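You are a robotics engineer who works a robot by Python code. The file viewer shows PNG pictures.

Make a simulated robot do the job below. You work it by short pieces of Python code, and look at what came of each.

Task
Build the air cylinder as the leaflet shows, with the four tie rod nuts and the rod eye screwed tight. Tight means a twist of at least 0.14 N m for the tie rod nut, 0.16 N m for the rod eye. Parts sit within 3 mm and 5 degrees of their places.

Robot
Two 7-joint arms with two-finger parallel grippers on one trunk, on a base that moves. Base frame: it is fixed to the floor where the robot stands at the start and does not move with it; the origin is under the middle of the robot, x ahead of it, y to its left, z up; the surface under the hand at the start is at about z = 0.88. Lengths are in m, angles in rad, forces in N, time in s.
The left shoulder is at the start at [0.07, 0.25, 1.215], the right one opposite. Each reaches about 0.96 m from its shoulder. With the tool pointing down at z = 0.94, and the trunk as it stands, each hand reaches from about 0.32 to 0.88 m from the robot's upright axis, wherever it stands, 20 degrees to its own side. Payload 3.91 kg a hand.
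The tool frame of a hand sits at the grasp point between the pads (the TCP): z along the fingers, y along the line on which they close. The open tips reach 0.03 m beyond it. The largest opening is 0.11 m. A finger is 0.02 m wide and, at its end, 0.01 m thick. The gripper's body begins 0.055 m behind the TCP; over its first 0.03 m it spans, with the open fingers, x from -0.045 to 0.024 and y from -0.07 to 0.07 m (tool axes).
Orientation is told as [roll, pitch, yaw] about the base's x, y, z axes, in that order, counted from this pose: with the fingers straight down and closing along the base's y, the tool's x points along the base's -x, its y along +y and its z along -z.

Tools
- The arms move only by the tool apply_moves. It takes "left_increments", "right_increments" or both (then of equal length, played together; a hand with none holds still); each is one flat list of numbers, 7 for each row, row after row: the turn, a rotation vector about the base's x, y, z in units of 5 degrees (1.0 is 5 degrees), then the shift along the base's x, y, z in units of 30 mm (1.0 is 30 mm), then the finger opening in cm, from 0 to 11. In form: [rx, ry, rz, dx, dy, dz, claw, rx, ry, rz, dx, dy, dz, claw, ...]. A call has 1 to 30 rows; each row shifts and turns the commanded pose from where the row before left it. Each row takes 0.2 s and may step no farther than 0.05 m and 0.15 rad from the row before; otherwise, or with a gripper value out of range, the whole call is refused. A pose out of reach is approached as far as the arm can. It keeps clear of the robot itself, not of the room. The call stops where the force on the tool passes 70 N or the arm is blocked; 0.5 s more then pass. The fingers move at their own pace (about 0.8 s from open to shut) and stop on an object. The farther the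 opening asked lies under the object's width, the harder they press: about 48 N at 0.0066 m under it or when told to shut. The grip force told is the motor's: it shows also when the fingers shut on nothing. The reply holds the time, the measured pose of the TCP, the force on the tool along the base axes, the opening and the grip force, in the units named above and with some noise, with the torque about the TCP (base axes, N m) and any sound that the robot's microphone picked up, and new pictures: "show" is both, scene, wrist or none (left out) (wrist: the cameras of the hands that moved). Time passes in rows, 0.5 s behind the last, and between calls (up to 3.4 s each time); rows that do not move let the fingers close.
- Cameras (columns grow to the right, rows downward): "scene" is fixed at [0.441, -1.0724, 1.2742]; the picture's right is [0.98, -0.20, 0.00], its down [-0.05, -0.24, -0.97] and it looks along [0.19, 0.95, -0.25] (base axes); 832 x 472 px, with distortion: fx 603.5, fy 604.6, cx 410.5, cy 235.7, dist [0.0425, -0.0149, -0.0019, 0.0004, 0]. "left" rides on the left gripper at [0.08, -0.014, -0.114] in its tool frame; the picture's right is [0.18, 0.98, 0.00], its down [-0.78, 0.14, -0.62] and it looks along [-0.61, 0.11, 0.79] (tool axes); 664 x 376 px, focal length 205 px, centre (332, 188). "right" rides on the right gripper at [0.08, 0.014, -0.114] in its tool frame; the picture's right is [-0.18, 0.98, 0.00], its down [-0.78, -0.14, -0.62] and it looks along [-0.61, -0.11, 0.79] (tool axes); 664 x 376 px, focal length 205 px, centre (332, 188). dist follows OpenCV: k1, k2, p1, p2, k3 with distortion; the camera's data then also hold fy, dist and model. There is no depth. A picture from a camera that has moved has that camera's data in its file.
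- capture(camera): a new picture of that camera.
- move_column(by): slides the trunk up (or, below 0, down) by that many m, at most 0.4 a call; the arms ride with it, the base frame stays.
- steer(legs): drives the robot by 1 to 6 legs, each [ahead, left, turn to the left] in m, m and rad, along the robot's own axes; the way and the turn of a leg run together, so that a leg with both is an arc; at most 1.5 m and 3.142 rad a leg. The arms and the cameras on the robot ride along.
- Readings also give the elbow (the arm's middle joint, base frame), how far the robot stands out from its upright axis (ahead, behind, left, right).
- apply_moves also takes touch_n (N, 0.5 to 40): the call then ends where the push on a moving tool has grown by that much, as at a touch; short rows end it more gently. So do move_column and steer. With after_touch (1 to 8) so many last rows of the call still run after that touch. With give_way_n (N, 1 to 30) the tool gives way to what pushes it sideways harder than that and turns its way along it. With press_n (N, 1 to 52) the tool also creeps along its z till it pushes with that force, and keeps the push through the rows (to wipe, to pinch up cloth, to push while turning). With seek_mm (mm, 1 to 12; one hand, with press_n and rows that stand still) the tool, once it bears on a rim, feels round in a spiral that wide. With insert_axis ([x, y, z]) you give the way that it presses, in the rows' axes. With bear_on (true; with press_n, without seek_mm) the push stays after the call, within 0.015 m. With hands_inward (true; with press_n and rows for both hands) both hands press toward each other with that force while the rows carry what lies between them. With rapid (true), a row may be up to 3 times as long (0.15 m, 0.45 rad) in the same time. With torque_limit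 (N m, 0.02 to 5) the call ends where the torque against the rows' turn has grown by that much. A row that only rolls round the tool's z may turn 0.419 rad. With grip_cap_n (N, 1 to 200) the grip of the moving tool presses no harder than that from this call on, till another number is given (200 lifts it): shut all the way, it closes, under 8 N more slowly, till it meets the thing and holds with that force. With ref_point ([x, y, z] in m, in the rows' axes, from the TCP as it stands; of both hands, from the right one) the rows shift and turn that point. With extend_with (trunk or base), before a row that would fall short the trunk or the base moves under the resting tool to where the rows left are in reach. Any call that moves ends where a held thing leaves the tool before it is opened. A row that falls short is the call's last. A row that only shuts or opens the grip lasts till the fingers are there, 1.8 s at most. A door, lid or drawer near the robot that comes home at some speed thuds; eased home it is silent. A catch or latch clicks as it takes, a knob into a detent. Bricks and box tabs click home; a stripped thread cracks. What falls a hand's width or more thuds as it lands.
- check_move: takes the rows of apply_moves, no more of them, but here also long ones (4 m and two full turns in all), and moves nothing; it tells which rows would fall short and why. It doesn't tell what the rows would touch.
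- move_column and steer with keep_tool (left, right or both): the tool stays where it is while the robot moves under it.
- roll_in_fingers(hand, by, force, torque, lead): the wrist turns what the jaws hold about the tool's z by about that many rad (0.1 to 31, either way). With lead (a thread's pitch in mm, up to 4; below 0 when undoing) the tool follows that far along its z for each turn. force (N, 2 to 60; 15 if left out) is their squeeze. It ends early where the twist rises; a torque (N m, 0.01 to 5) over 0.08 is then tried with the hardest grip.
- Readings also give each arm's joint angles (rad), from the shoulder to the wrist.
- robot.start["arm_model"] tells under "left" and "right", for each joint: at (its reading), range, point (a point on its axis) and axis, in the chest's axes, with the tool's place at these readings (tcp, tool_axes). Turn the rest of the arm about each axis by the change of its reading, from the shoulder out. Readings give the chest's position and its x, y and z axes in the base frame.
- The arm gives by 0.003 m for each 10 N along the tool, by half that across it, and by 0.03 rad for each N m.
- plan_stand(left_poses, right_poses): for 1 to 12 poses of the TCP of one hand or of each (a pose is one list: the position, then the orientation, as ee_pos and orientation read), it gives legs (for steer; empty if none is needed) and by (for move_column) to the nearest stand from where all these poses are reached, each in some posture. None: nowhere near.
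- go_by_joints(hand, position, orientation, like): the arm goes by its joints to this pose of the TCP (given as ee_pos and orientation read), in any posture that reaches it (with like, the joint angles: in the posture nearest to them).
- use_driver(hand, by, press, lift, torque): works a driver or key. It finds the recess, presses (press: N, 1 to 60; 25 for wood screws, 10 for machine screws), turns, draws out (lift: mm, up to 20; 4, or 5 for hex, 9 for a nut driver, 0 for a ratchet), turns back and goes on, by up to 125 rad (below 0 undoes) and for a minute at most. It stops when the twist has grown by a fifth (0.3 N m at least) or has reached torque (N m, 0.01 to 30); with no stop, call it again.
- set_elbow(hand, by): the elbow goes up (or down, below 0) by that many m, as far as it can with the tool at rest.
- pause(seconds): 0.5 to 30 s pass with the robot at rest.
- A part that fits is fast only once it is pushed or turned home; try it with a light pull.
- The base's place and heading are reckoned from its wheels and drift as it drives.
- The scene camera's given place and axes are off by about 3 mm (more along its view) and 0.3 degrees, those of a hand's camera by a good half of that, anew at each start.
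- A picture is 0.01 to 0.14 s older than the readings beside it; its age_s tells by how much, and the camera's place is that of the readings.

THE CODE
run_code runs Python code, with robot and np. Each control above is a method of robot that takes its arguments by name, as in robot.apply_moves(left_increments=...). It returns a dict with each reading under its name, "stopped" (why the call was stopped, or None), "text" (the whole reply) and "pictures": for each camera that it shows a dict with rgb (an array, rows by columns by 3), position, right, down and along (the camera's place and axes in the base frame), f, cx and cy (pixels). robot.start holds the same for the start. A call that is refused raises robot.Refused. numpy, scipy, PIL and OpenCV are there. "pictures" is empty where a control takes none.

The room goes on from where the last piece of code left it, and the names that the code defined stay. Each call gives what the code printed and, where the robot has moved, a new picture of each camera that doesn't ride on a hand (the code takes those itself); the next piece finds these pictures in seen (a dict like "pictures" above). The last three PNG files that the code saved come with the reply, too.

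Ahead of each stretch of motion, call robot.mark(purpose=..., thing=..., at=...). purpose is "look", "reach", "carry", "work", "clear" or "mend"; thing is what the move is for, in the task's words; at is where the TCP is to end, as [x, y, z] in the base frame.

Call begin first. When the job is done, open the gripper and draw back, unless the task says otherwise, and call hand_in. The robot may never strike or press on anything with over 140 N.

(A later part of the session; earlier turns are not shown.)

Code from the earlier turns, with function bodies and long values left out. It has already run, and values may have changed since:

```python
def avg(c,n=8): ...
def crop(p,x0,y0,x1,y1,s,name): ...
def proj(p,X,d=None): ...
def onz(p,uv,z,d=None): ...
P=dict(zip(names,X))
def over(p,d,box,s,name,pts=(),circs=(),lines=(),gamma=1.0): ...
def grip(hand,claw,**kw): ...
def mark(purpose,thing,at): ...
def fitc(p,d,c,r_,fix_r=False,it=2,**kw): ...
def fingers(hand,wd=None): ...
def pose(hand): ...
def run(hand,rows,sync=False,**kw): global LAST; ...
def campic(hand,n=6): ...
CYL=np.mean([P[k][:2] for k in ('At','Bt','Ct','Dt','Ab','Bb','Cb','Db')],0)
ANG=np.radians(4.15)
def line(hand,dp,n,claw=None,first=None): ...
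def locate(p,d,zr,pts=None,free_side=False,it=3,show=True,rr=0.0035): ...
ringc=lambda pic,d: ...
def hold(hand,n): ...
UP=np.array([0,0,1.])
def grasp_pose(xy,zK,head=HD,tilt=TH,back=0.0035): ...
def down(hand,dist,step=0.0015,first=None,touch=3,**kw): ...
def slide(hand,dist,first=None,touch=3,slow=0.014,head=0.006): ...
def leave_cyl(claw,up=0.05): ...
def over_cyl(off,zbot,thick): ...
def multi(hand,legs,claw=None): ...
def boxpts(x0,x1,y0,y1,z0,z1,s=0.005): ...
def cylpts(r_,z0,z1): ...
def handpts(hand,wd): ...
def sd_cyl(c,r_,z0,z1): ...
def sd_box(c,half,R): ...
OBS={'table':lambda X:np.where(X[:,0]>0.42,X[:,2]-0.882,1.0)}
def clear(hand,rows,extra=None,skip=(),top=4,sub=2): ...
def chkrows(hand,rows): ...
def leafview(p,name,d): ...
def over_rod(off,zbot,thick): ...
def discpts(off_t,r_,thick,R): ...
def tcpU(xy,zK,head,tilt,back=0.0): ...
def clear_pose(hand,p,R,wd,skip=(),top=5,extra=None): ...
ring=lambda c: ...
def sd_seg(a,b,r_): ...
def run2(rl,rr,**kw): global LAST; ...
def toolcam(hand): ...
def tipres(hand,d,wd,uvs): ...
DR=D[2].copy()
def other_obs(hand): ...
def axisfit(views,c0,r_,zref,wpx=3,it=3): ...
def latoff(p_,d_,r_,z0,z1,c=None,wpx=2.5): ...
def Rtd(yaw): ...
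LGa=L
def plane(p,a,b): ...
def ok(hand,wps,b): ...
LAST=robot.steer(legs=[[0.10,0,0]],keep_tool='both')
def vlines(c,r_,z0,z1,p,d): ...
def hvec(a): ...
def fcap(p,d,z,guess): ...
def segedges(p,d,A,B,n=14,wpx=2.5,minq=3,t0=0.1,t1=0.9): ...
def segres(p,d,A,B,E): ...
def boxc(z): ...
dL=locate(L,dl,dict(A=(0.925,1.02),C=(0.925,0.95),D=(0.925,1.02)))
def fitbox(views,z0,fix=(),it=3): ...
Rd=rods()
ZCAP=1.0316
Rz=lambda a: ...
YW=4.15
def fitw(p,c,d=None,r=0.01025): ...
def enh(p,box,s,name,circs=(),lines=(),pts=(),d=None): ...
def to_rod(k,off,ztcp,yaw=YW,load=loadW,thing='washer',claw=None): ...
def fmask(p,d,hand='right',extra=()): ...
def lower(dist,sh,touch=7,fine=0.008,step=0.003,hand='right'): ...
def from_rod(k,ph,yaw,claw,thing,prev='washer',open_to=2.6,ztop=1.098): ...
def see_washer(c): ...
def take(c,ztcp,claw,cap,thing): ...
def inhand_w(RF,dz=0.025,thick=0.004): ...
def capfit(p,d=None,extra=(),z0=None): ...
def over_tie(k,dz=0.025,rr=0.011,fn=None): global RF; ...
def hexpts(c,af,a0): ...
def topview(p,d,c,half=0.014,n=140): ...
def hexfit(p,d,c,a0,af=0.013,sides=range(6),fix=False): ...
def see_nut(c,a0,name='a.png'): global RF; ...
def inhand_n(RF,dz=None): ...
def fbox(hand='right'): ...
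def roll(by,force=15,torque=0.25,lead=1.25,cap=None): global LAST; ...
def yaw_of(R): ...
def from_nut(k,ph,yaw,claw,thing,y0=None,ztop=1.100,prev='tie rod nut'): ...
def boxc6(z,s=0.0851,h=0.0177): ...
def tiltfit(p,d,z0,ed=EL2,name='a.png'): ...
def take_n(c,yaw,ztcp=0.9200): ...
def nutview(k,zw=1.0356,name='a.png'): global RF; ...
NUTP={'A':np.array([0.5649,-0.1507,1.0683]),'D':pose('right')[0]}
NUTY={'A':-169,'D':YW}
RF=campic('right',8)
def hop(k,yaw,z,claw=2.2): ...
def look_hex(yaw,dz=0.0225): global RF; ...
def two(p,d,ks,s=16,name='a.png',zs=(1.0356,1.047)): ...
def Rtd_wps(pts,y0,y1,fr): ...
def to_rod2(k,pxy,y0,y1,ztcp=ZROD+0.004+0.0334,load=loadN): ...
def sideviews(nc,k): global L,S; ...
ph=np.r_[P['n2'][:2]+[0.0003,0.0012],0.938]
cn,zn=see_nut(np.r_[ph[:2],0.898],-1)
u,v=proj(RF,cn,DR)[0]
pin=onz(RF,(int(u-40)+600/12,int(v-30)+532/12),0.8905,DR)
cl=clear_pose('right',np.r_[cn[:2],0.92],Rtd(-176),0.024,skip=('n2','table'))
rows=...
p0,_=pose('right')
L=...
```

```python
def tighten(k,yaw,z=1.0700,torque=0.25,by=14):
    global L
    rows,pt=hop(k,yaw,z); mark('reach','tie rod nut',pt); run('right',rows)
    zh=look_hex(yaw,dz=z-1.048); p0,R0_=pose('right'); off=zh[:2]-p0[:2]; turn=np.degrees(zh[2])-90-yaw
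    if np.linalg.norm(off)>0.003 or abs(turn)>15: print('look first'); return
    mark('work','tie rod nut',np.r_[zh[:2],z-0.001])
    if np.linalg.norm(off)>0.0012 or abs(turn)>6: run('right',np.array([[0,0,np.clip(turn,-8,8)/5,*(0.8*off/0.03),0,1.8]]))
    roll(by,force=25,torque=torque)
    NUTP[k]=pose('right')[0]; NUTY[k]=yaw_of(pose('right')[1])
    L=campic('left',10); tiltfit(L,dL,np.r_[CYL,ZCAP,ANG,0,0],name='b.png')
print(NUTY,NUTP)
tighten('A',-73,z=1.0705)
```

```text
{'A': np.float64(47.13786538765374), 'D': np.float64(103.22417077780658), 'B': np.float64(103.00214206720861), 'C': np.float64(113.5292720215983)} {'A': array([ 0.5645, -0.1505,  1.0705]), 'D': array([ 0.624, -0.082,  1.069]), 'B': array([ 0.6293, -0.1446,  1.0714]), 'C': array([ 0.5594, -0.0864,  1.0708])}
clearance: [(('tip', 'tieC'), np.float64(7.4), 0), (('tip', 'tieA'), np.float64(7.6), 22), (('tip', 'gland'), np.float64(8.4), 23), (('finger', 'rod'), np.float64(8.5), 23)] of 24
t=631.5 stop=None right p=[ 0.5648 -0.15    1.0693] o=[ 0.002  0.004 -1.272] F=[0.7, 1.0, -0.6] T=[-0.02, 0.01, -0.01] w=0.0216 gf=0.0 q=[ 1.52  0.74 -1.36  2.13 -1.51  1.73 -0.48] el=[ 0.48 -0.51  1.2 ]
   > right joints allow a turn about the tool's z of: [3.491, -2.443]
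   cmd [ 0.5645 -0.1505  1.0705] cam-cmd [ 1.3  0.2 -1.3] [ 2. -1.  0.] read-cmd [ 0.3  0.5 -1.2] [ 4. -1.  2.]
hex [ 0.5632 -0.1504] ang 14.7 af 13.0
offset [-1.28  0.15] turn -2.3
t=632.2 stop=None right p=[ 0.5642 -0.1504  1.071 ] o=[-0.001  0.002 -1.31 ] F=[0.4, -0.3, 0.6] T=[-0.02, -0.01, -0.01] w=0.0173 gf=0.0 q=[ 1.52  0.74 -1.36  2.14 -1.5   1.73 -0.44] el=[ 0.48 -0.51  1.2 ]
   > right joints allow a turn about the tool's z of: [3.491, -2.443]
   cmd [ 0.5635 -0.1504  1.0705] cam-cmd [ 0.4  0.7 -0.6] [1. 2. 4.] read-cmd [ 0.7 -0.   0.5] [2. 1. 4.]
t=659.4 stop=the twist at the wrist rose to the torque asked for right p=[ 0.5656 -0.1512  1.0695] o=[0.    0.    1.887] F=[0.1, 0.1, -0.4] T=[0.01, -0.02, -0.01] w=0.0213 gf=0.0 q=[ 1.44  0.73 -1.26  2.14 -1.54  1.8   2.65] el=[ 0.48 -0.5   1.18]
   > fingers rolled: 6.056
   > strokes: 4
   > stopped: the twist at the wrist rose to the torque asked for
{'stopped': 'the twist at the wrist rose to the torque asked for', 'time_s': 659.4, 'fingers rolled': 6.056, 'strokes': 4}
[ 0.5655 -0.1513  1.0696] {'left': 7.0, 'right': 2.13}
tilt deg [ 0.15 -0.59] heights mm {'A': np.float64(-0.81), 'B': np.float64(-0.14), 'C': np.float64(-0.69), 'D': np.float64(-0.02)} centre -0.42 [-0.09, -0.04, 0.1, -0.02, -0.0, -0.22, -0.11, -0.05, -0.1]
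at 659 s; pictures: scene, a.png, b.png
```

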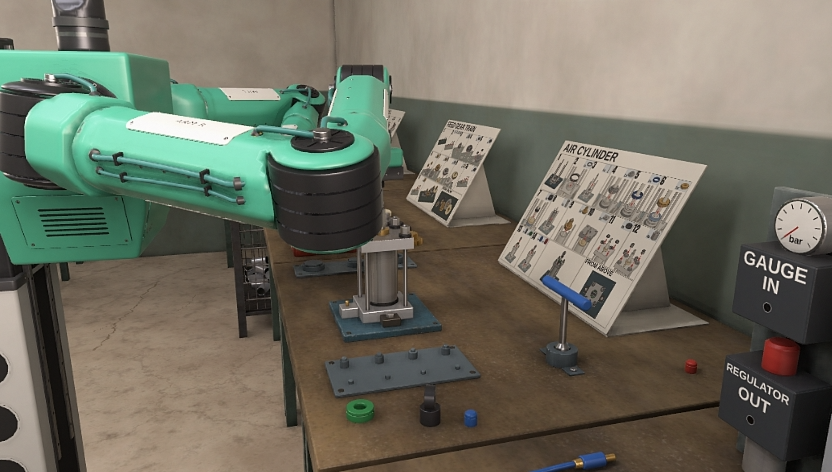

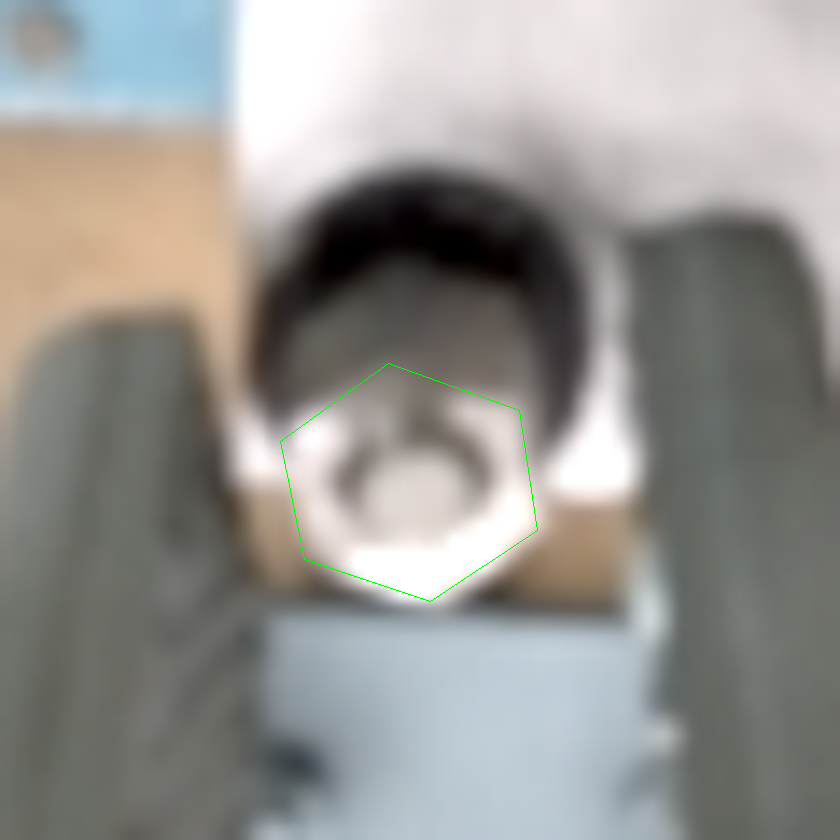

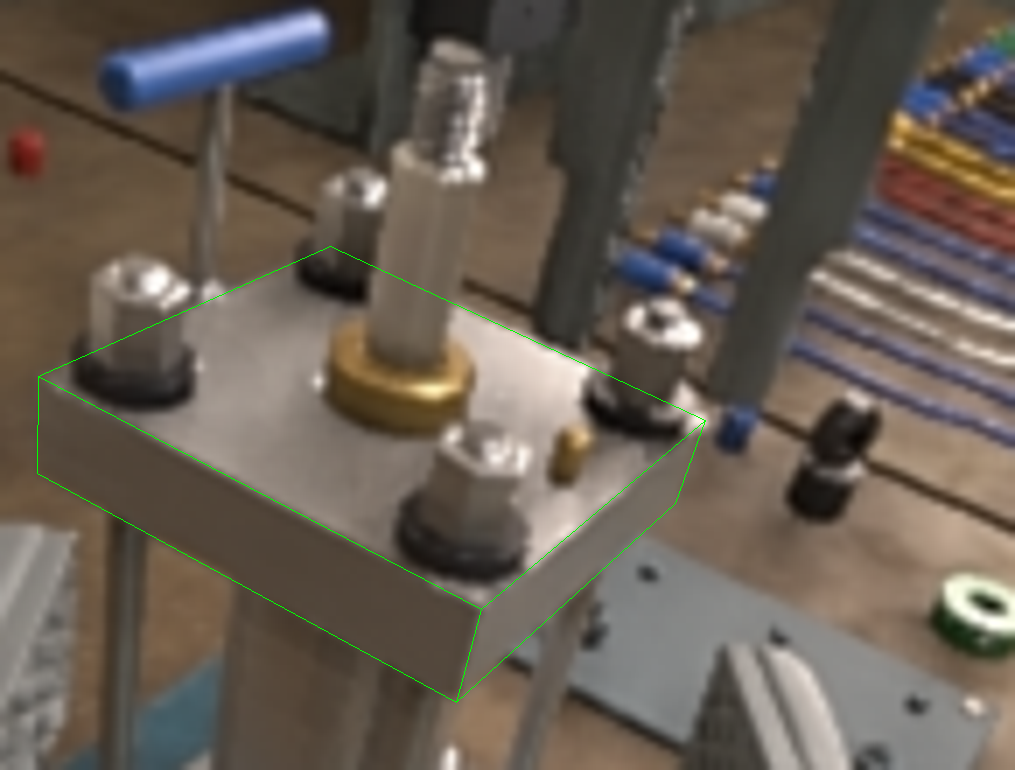

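```python
tighten('D',-77,z=1.0700)
```

```text
clearance: [(('finger', 'rod'), np.float64(7.2), 1), (('tip', 'tieA'), np.float64(7.8), 0), (('tip', 'tieD'), np.float64(7.8), 25), (('tip', 'gland'), np.float64(8.7), 0)] of 26
t=665.2 stop=None right p=[ 0.6231 -0.0814  1.0692] o=[-0.005 -0.001 -1.347] F=[0.0, -0.3, 1.0] T=[0.01, 0.02, -0.01] w=0.0221 gf=0.0 q=[ 1.6   0.53 -1.46  1.89 -1.5   1.69 -0.44] el=[ 0.52 -0.44  1.22]
   > right joints allow a turn about the tool's z of: [3.491, -2.443]
   cmd [ 0.624 -0.082  1.07 ] cam-cmd [-1.   0.9 -2. ] [-4.  4.  0.] read-cmd [-0.9  0.6 -0.8] [-2.  5. -3.]
hex [ 0.624  -0.0821] ang 14.7 af 13.0
offset [ 0.02 -0.06] turn 1.7
t=712.0 stop=the twist at the wrist rose to the torque asked for right p=[ 0.6241 -0.0809  1.0694] o=[-0.005 -0.012 -2.033] F=[0.3, 0.1, -0.3] T=[0.03, 0.01, -0.02] w=0.0208 gf=0.1 q=[ 1.49  0.51 -1.32  1.88 -1.57  1.8   0.26] el=[ 0.53 -0.43  1.18]
   > fingers rolled: 10.14
   > strokes: 6
   > stopped: the twist at the wrist rose to the torque asked for
{'stopped': 'the twist at the wrist rose to the torque asked for', 'time_s': 712.0, 'fingers rolled': 10.14, 'strokes': 6}
[ 0.6243 -0.081   1.0691] {'left': 7.0, 'right': 2.08}
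tilt deg [-0.02 -0.37] heights mm {'A': np.float64(-0.58), 'B': np.float64(-0.17), 'C': np.float64(-0.62), 'D': np.float64(-0.21)} centre -0.4 [-0.11, -0.03, 0.2, -0.02, 0.02, 0.34, -0.06, -0.0, 0.93]
at 712 s; pictures: scene, a.png, b.png
```

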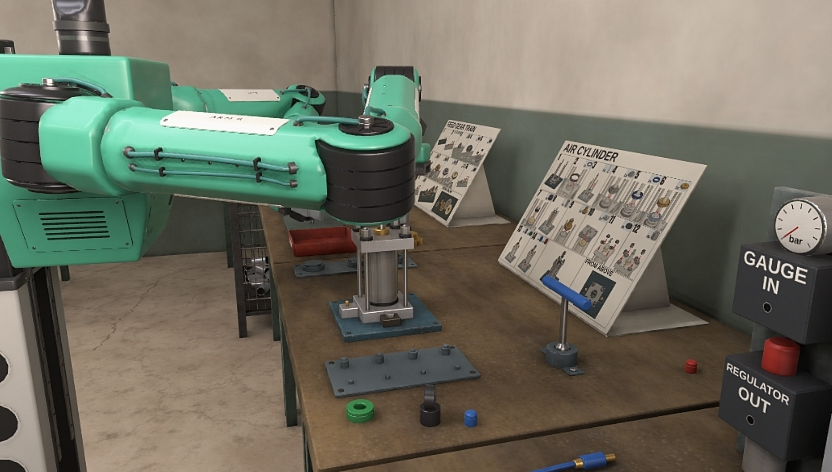

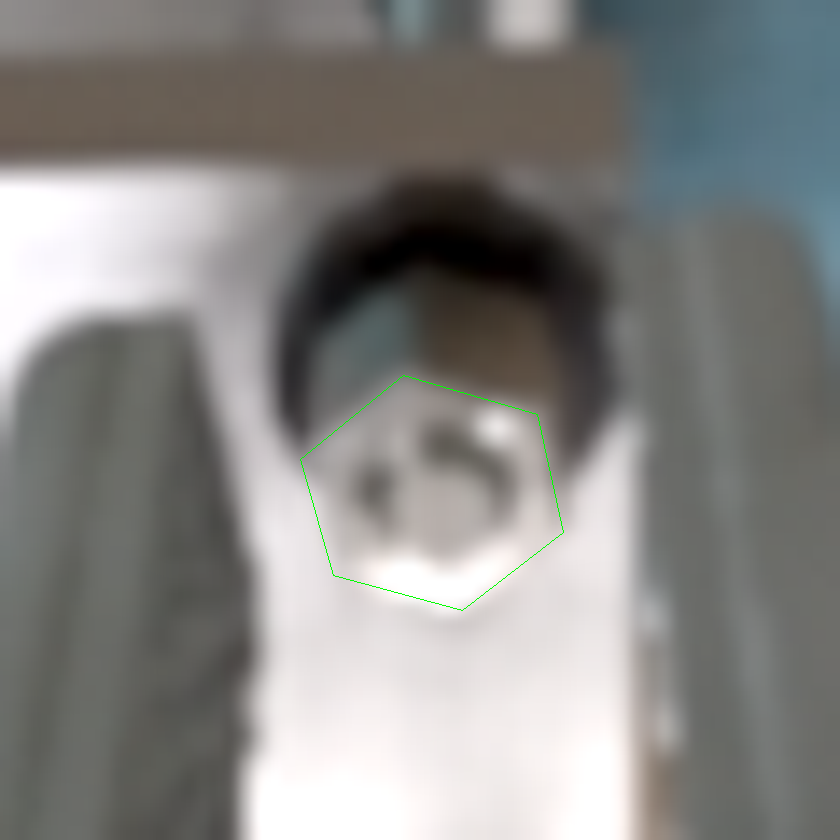

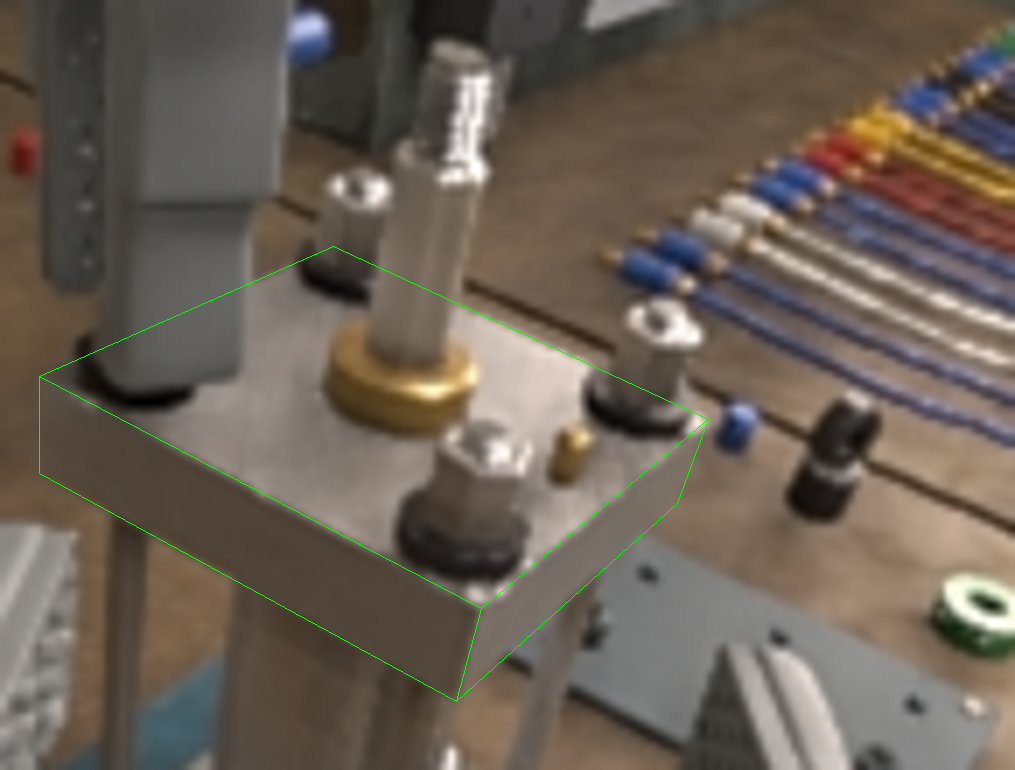

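```python
zh=look_hex(yaw_of(pose('right')[1]),dz=0.0215)
S=avg('scene',12); crop(S,345,215,425,265,14,'b.png')
print(LAST['text'])
```

```text
hex [ 0.624  -0.0809] ang -29.2 af 13.0
offset [-0.23  0.18] turn -2.7
time_s: 712.0
left_ee_pos: [0.5181, -0.0047, 1.0546]
left_orientation: [-0.01, 1.431, 2.176]
left_ft_force: [-0.5, 0.0, 0.4]
left_mean force: [-0.06, 0.15, 0.0]
left_torque: [0.0, 0.03, 0.01]
left_grip_width: 0.0703
left_finger_force: 0.1
left_joint angles: [1.606, 0.679, -2.093, 2.494, -0.469, -0.906, -1.281]
left_elbow: [0.4906, 0.4886, 1.2026]
right_ee_pos: [0.6241, -0.0809, 1.0694]
right_orientation: [-0.005, -0.012, -2.033]
right_ft_force: [0.3, 0.1, -0.3]
right_mean force: [-0.38, 0.02, -0.31]
right_torque: [0.03, 0.01, -0.02]
right_grip_width: 0.0208
right_finger_force: 0.1
right_joint angles: [1.492, 0.511, -1.323, 1.883, -1.569, 1.801, 0.255]
right_elbow: [0.5263, -0.4304, 1.1782]
trunk travel left (down, up): [-0.639, 0.301]
robot x, y, heading: [0.0971, -0.0025, -0.003]
stands out: [0.6, 0.29, 0.57, 0.503]
chest position: [0.1023, -0.0002, 1.2033]
chest axes: [[1.0, 0.0, -0.0038], [0.0, 1.0, -0.0002], [0.0038, 0.0002, 1.0]]
fingers rolled: 10.14
strokes: 6
stopped: the twist at the wrist rose to the torque asked for
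at 712 s; pictures: a.png, b.png
```

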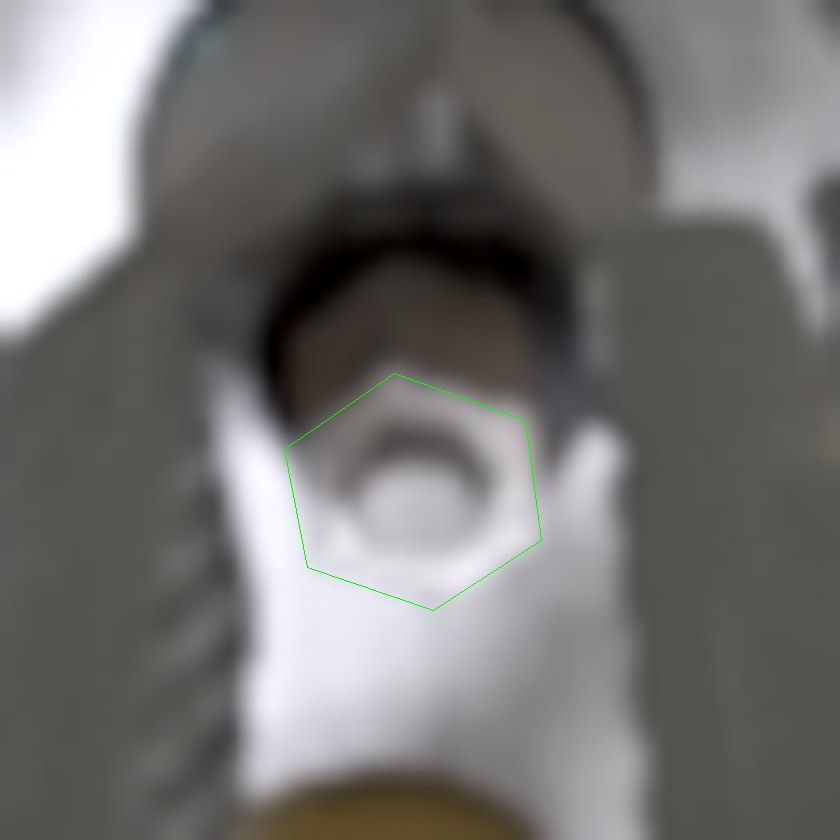

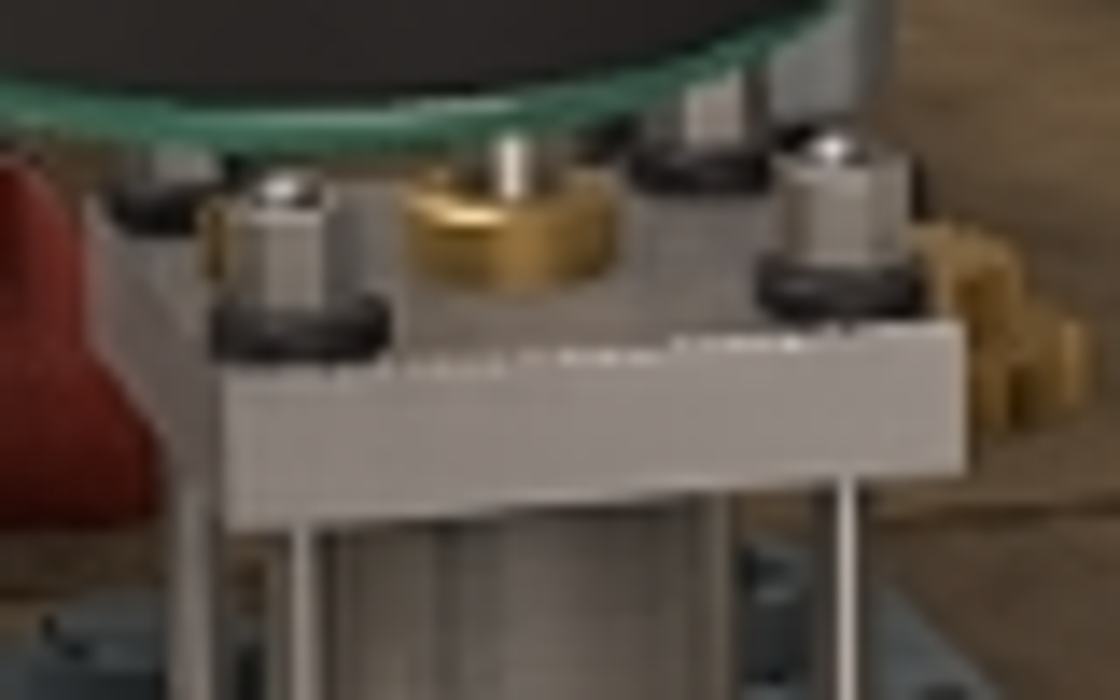

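```python
def tighten(k,yaw,z=1.0700,torque=0.25,by=14,force=45):
    global L
    rows,pt=hop(k,yaw,z); mark('reach','tie rod nut',pt); run('right',rows)
    zh=look_hex(yaw,dz=z-1.048); p0,R0_=pose('right'); off=zh[:2]-p0[:2]; turn=np.degrees(zh[2])-90-yaw
    if np.linalg.norm(off)>0.003 or abs(turn)>15: print('look first'); return
    mark('work','tie rod nut',np.r_[zh[:2],z-0.001])
    if np.linalg.norm(off)>0.0012 or abs(turn)>6: run('right',np.array([[0,0,np.clip(turn,-8,8)/5,*(0.8*off/0.03),0,1.8]]))
    roll(by,force=force,torque=torque)
    NUTP[k]=pose('right')[0]; NUTY[k]=yaw_of(pose('right')[1])
    L=campic('left',10); tiltfit(L,dL,np.r_[CYL,ZCAP,ANG,0,0],name='b.png')
tighten('B',-77,z=1.0705)
```

```text
clearance: [(('tip', 'tieB'), np.float64(6.9), 8), (('tip', 'tieD'), np.float64(7.3), 0), (('tip', 'gland'), np.float64(12.6), 8), (('tip', 'rod'), np.float64(12.7), 5)] of 9
t=714.1 stop=None right p=[ 0.6284 -0.1455  1.0715] o=[ 0.002  0.003 -1.348] F=[0.7, 0.2, -0.5] T=[-0.01, 0.0, -0.02] w=0.022 gf=0.1 q=[ 1.57  0.68 -1.42  1.94 -1.52  1.71 -0.54] el=[ 0.49 -0.49  1.21]
   > right joints allow a turn about the tool's z of: [3.491, -2.443]
   cmd [ 0.6293 -0.1446  1.0705] cam-cmd [-0.1  0.8 -1. ] [ 2. -2. -6.] read-cmd [-0.9 -0.9  1. ] [ 3. -1. -4.]
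hex [ 0.6283 -0.1445] ang 12.6 af 13.0
offset [-1.05  0.03] turn -0.4
t=727.3 stop=the twist at the wrist rose to the torque asked for right p=[ 0.6281 -0.1453  1.0712] o=[ 0.     0.002 -2.538] F=[-0.1, -0.2, 0.5] T=[-0.01, 0.04, 0.02] w=0.0197 gf=0.1 q=[ 1.54  0.68 -1.39  1.94 -1.54  1.73  0.65] el=[ 0.49 -0.49  1.2 ]
   > fingers rolled: 1.92
   > strokes: 3
   > stopped: the twist at the wrist rose to the torque asked for
{'stopped': 'the twist at the wrist rose to the torque asked for', 'time_s': 727.3, 'fingers rolled': 1.92, 'strokes': 3}
[ 0.6278 -0.1454  1.0707] {'left': 7.0, 'right': 1.97}
tilt deg [ 0.08 -0.48] heights mm {'A': np.float64(-0.7), 'B': np.float64(-0.16), 'C': np.float64(-0.65), 'D': np.float64(-0.12)} centre -0.41 [-0.11, -0.05, 0.1, -0.05, -0.05, -0.12, -0.05, -0.01, -0.07]
at 727 s; pictures: scene, a.png, b.png
```

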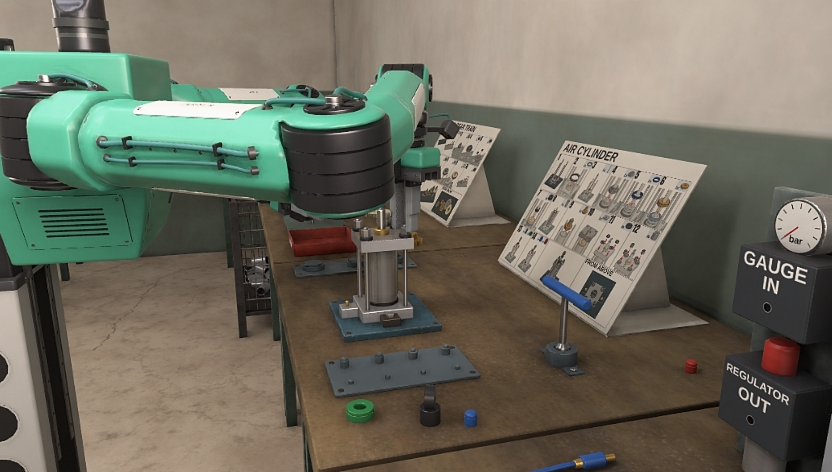

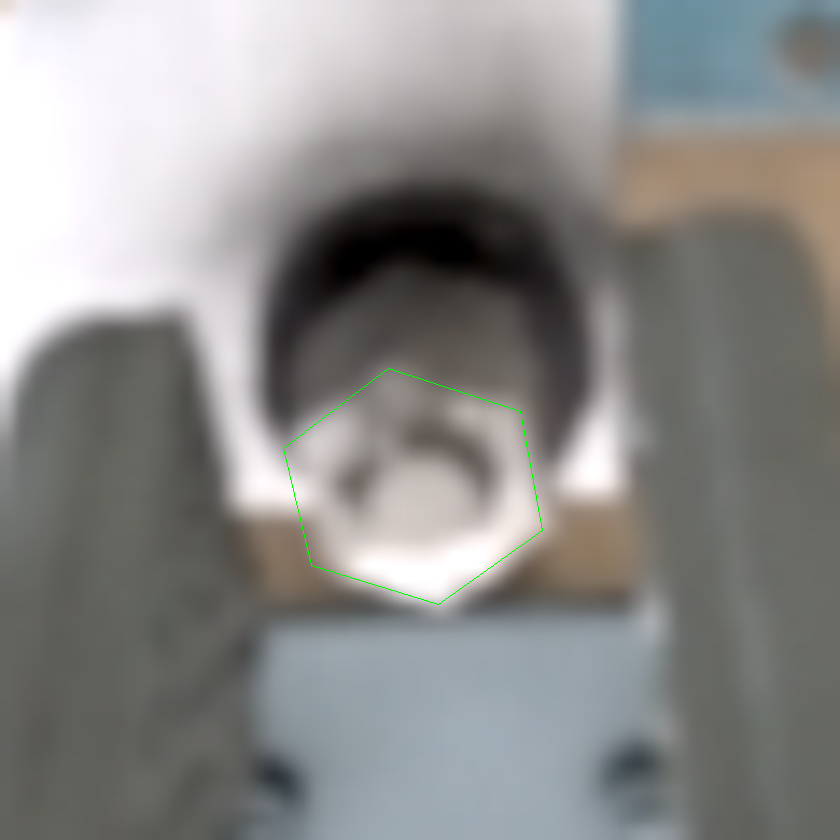

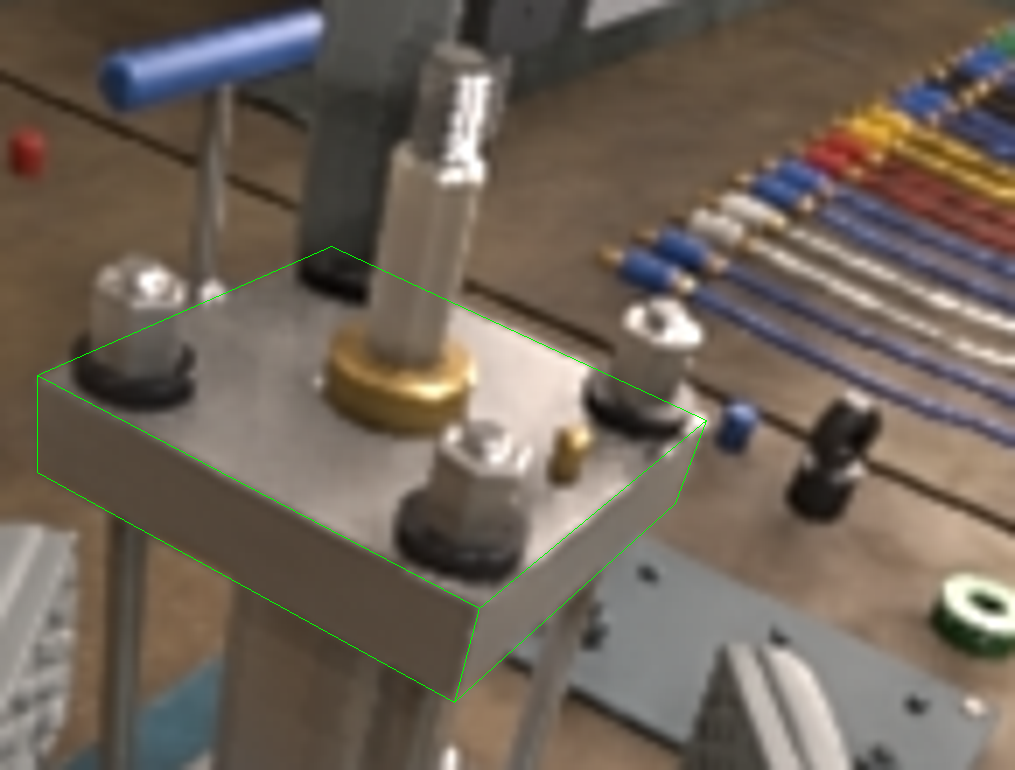

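```python
tighten('C',-66.5,z=1.0700)
```

```text
clearance: [(('finger', 'rod'), np.float64(6.5), 0), (('tip', 'tieB'), np.float64(6.8), 0), (('tip', 'tieC'), np.float64(7.5), 13), (('tip', 'gland'), np.float64(9.1), 0)] of 15
t=730.7 stop=None right p=[ 0.5587 -0.0868  1.0707] o=[ 0.001  0.007 -1.161] F=[-0.3, 0.3, -0.4] T=[0.0, 0.0, -0.01] w=0.0216 gf=0.1 q=[ 1.59  0.58 -1.45  2.09 -1.49  1.67 -0.47] el=[ 0.51 -0.45  1.22]
   > right joints allow a turn about the tool's z of: [3.491, -2.443]
   cmd [ 0.5594 -0.0864  1.07  ] cam-cmd [-0.9  0.1 -0.8] [ 5.  1. -1.] read-cmd [-0.7 -0.4  0.7] [ 7.  2. -0.]
hex [ 0.5594 -0.0859] ang 22.1 af 13.0
offset [0.   0.44] turn -1.4
t=743.8 stop=the twist at the wrist rose to the torque asked for right p=[ 0.5598 -0.0857  1.0711] o=[-0.002  0.003 -2.237] F=[0.7, -0.1, -0.2] T=[-0.01, -0.01, 0.01] w=0.0199 gf=0.1 q=[ 1.57  0.58 -1.43  2.09 -1.5   1.69  0.61] el=[ 0.51 -0.45  1.22]
   > fingers rolled: 1.92
   > strokes: 3
   > stopped: the twist at the wrist rose to the torque asked for
{'stopped': 'the twist at the wrist rose to the torque asked for', 'time_s': 743.8, 'fingers rolled': 1.92, 'strokes': 3}
[ 0.5604 -0.0856  1.0703] {'left': 7.0, 'right': 1.99}
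tilt deg [ 0.01 -0.1 ] heights mm {'A': np.float64(-0.45), 'B': np.float64(-0.34), 'C': np.float64(-0.45), 'D': np.float64(-0.34)} centre -0.4 [-0.01, 0.01, 0.05, -0.01, -0.03, 0.01, -0.05, None, 0.1]
at 744 s; pictures: scene, a.png, b.png
```

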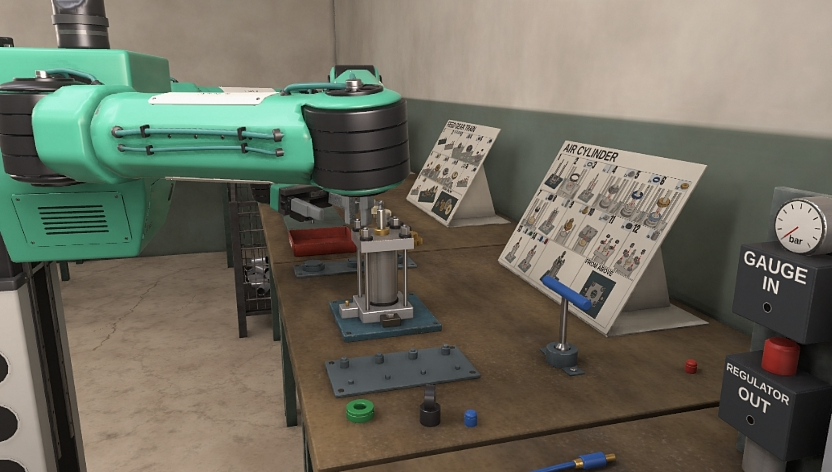

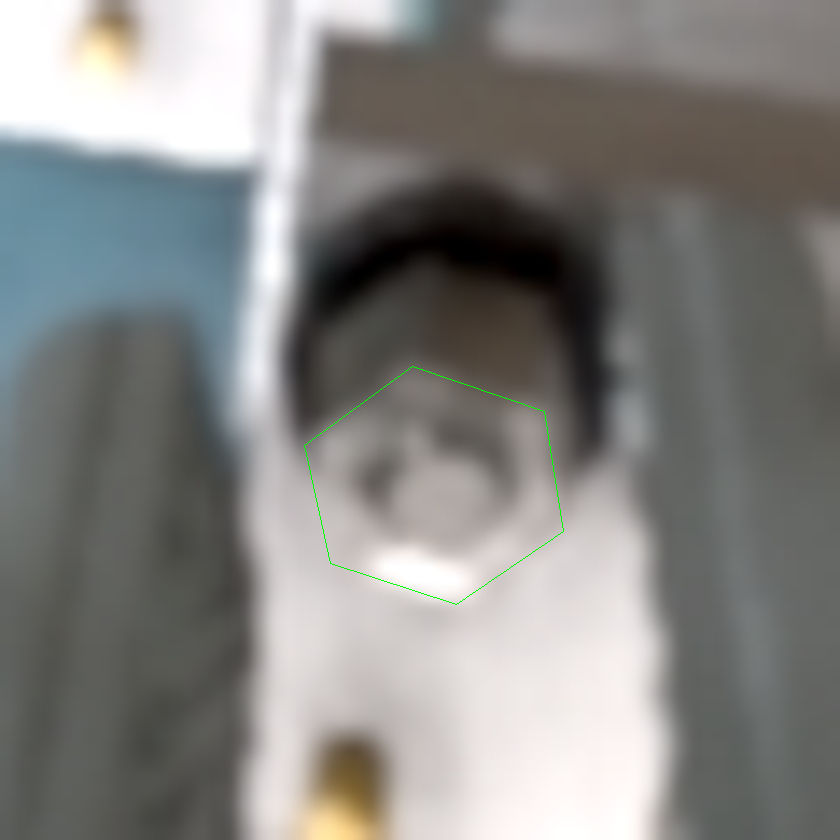

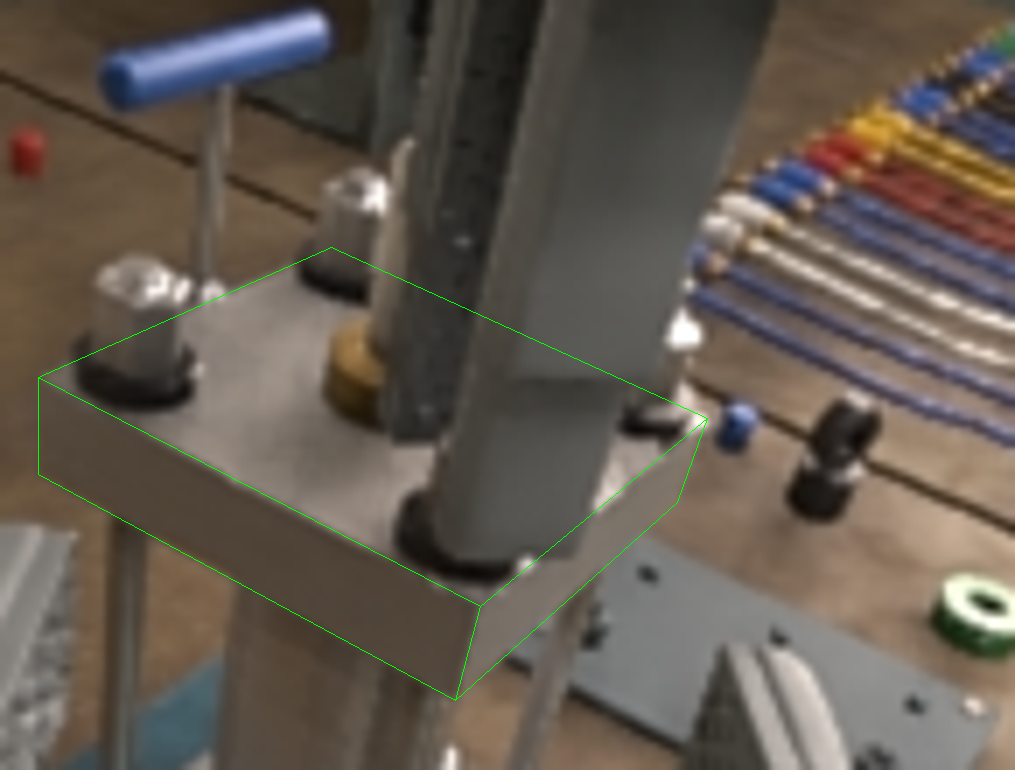

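```python
print(NUTY)
yA=NUTY['A']-180
rows,pt=hop('A',yA,1.0700); mark('reach','tie rod nut',pt); run('right',rows)
zh0=look_hex(yA,dz=0.0222); p0,R0_=pose('right'); off=zh0[:2]-p0[:2]; turn=np.degrees(zh0[2])-90-yA
mark('work','tie rod nut',np.r_[zh0[:2],1.07])
run('right',np.array([[0,0,np.clip(turn,-6,6)/5,*(0.7*off/0.03),0,1.7],[0,0,0,0,0,0,0]]),grip_cap_n=200)
p0,R0_=pose('right'); y0=yaw_of(R0_)
run('right',np.array([[0,0,-1.5/5,0,0,0,0]]*20),torque_limit=0.22)
print('turned deg',yaw_of(pose('right')[1])-y0)
r=robot.pause(seconds=0.5); print(r['right_torque'],r['right_ft_force'],r['right_grip_width'],np.degrees(r['right_orientation'][2])-y0)
```

```text
{'A': np.float64(108.04377131626477), 'D': np.float64(-116.50085665504353), 'B': np.float64(-145.4301377724407), 'C': np.float64(-128.1638847995391)}
clearance: [(('tip', 'tieC'), np.float64(6.8), 0), (('tip', 'tieA'), np.float64(7.7), 9), (('tip', 'gland'), np.float64(8.5), 10), (('finger', 'rod'), np.float64(8.7), 10)] of 11
t=746.5 stop=None right p=[ 0.564  -0.1526  1.0703] o=[ 0.007  0.003 -1.261] F=[0.3, -0.1, -0.2] T=[0.02, 0.05, -0.02] w=0.0217 gf=0.1 q=[ 1.52  0.75 -1.37  2.14 -1.51  1.72 -0.49] el=[ 0.48 -0.51  1.2 ]
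   > right joints allow a turn about the tool's z of: [3.491, -2.443]
   cmd [ 0.5655 -0.1513  1.07  ] cam-cmd [-1.5 -1.2 -1.3] [ 4. -4. -7.] read-cmd [-1.5 -1.3  0.3] [ 5. -6. -5.]
hex [ 0.5656 -0.1525] ang 30.3 af 13.0
offset [ 0.1  -1.17] turn 12.2
t=747.1 stop=None right p=[ 0.5655 -0.1536  1.0706] o=[ 0.005  0.005 -1.166] F=[2.2, 2.7, 0.0] T=[-0.06, 0.03, -0.24] w=0.0123 gf=47.9 q=[ 1.52  0.75 -1.36  2.14 -1.51  1.73 -0.59] el=[ 0.47 -0.51  1.21]
   > right joints allow a turn about the tool's z of: [3.491, -2.269]
   cmd [ 0.5655 -0.1522  1.07  ] cam-cmd [ 0.1  0.1 -0.7] [  6.  -1. -14.] read-cmd [-0.  -1.4  0.6] [  7.  -3. -15.]
t=748.7 stop=stopped in row 6 (right hand): the torque grew by the amount asked; the commanded pose is now the measured one right p=[ 0.5654 -0.1538  1.0707] o=[-0.001  0.003 -1.261] F=[0.3, -0.2, 0.1] T=[0.0, 0.06, 0.01] w=0.0118 gf=47.6 q=[ 1.52  0.75 -1.36  2.14 -1.51  1.73 -0.49] el=[ 0.48 -0.51  1.2 ]
   > right joints allow a turn about the tool's z of: [3.491, -2.443]
   > stopped in row 6 (right hand): the torque grew by the amount asked; the commanded pose is now the measured one
   cmd [ 0.5655 -0.1522  1.07  ] cam-cmd [ 0.1 -0.6 -0.2] [  4.  -1. 413.] read-cmd [-0.1 -1.6  0.7] [  3.   1. 414.]
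   resynced [ 0.5655 -0.1533  1.0703]
turned deg -6.305342847624161
[-0.04, 0.14, 0.0] [0.0, -0.9, 0.4] 0.0118 -6.179157723235406
at 749 s; pictures: scene, a.png
```

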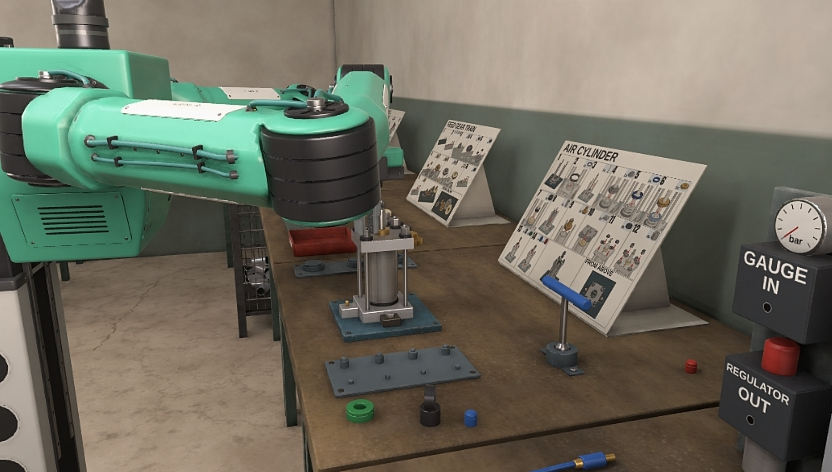

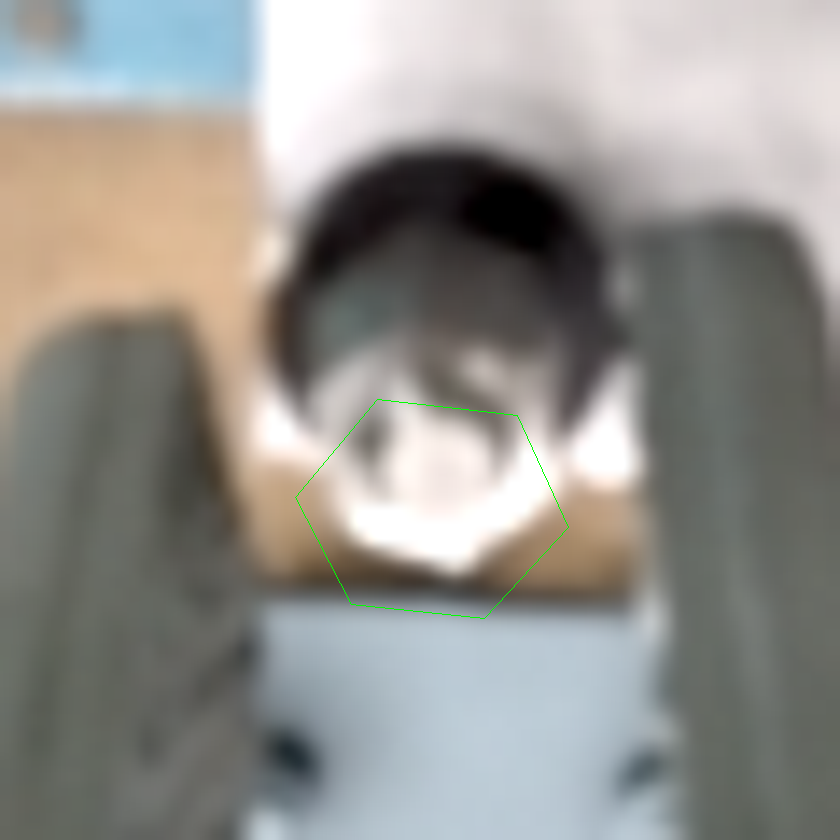

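```python
y0=yaw_of(pose('right')[1])
run('right',np.array([[0,0,-1.2/5,0,0,0,0]]*25),torque_limit=0.22)
print('turned deg',yaw_of(pose('right')[1])-y0)
r=robot.pause(seconds=0.5); print(r['right_torque'],r['right_ft_force'],r['right_grip_width'],np.degrees(r['right_orientation'][2])-y0)
```

```text
t=750.1 stop=stopped in row 3 (right hand): the torque grew by the amount asked; the commanded pose is now the measured one right p=[ 0.5654 -0.1537  1.0707] o=[-0.002  0.004 -1.267] F=[-1.7, 0.8, 0.3] T=[-0.07, 0.03, 0.06] w=0.0118 gf=48.2 q=[ 1.52  0.75 -1.36  2.14 -1.51  1.73 -0.49] el=[ 0.48 -0.51  1.2 ]
   > right joints allow a turn about the tool's z of: [3.491, -2.443]
   > stopped in row 3 (right hand): the torque grew by the amount asked; the commanded pose is now the measured one
   cmd [ 0.5655 -0.1533  1.0703] cam-cmd [ 0.2  1.6 -1.1] [  0.   1. 520.] read-cmd [-0.1 -0.4  0.4] [  1.   2. 518.]
   resynced [ 0.5656 -0.1527  1.0699]
turned deg -0.2581205620537901
[-0.01, 0.04, 0.04] [-0.6, -0.9, 0.4] 0.0118 -0.2175895526897449
at 751 s; pictures: scene
```

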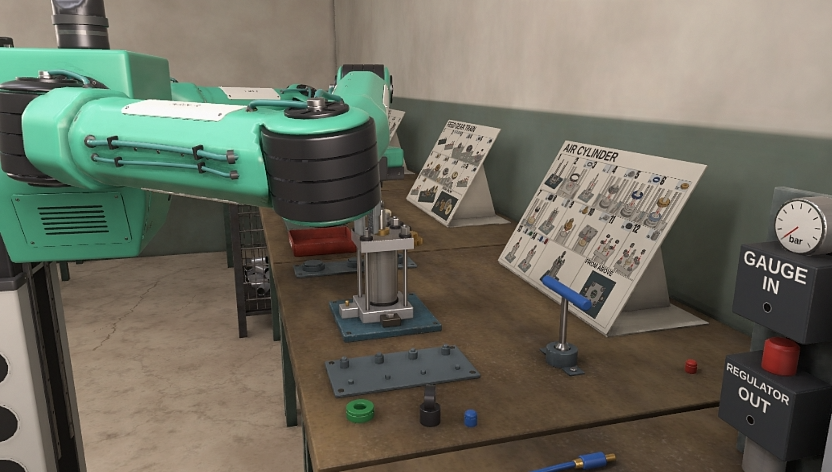

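```python
for k in 'ABCD': OBS['nut'+k]=sd_cyl(Rd[k],0.0078,1.03,1.048); OBS['wash'+k]=sd_cyl(Rd[k],0.0103,1.03,1.0358)
OBS.pop('pin2',None)
OBS['eye']=sd_cyl([0.598,-0.448],0.016,0.88,0.935)
p0,_=pose('right'); mark('clear','tie rod nut',p0+UP*0.035); grip('right',2.2)
ph=np.r_[P['green'][:2]+[0,0.0012],0.8932+0.012+0.03]
rows=from_nut('A',ph,YW,4.6,'wiper ring'); chkrows('right',rows)
mark('reach','wiper ring',ph); run('right',rows)
RF=campic('right',10); RG0=RF
cg,rg=fitc(RF,DR,np.r_[ph[:2],0.8932],0.017,a0=-60,a1=70,wpx=4,it=3,fix_r=True)
ch,rh=fitc(RF,DR,cg,0.0075,wpx=3,it=3)
u,v=proj(RF,ch,DR)[0]; over(RF,DR,(u-60,v-45,u+60,v+45),8,'a.png',circs=[(cg,rg),(ch,rh)],lines=fingers('right'))
crop(RF,150,60,420,260,4,'b.png')
crop(LGa,395,110,600,215,6,'c.png')
```

```text
t=751.2 stop=None right p=[ 0.5657 -0.1537  1.0709] o=[-0.002  0.004 -1.265] F=[-0.1, -0.4, -0.6] T=[0.0, 0.01, -0.02] w=0.0221 gf=0.1 q=[ 1.52  0.75 -1.36  2.13 -1.51  1.73 -0.49] el=[ 0.47 -0.51  1.2 ]
   > right joints allow a turn about the tool's z of: [3.491, -2.443]
   cmd [ 0.5656 -0.1527  1.0699] cam-cmd [ 0.5  1.  -0.6] [-0.  0.  2.] read-cmd [ 0.1 -1.   1. ] [0. 0. 1.]
clearance: [(('tip', 'nutA'), np.float64(4.2), 0), (('finger', 'rod'), np.float64(9.7), 0), (('tip', 'washA'), np.float64(11.2), 0), (('tip', 'gland'), np.float64(11.8), 0)] of 14
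every row is in reach
t=755.2 stop=None right p=[ 0.5186 -0.4139  0.9361] o=[ 0.005 -0.002  0.068] F=[0.5, -0.5, 0.0] T=[-0.04, 0.0, 0.0] w=0.046 gf=0.1 q=[ 1.19  1.45 -1.41  2.18 -1.74  1.41 -2.47] el=[ 0.23 -0.65  1.19]
   > right joints allow a turn about the tool's z of: [5.411, -0.524]
   cmd [ 0.5185 -0.4133  0.9352] cam-cmd [ 1.6 -1.  -0.6] [ 4. -4. -4.] read-cmd [ 0.1 -0.6  0.9] [ 5. -2. -4.]
fit [ 0.5152 -0.4141  0.8932] dia 34.0 n 48 med res mm 0.182
fit [ 0.515  -0.4139  0.8932] dia 13.7 n 48 med res mm 0.099
at 755 s; pictures: scene, a.png, b.png, c.png
```

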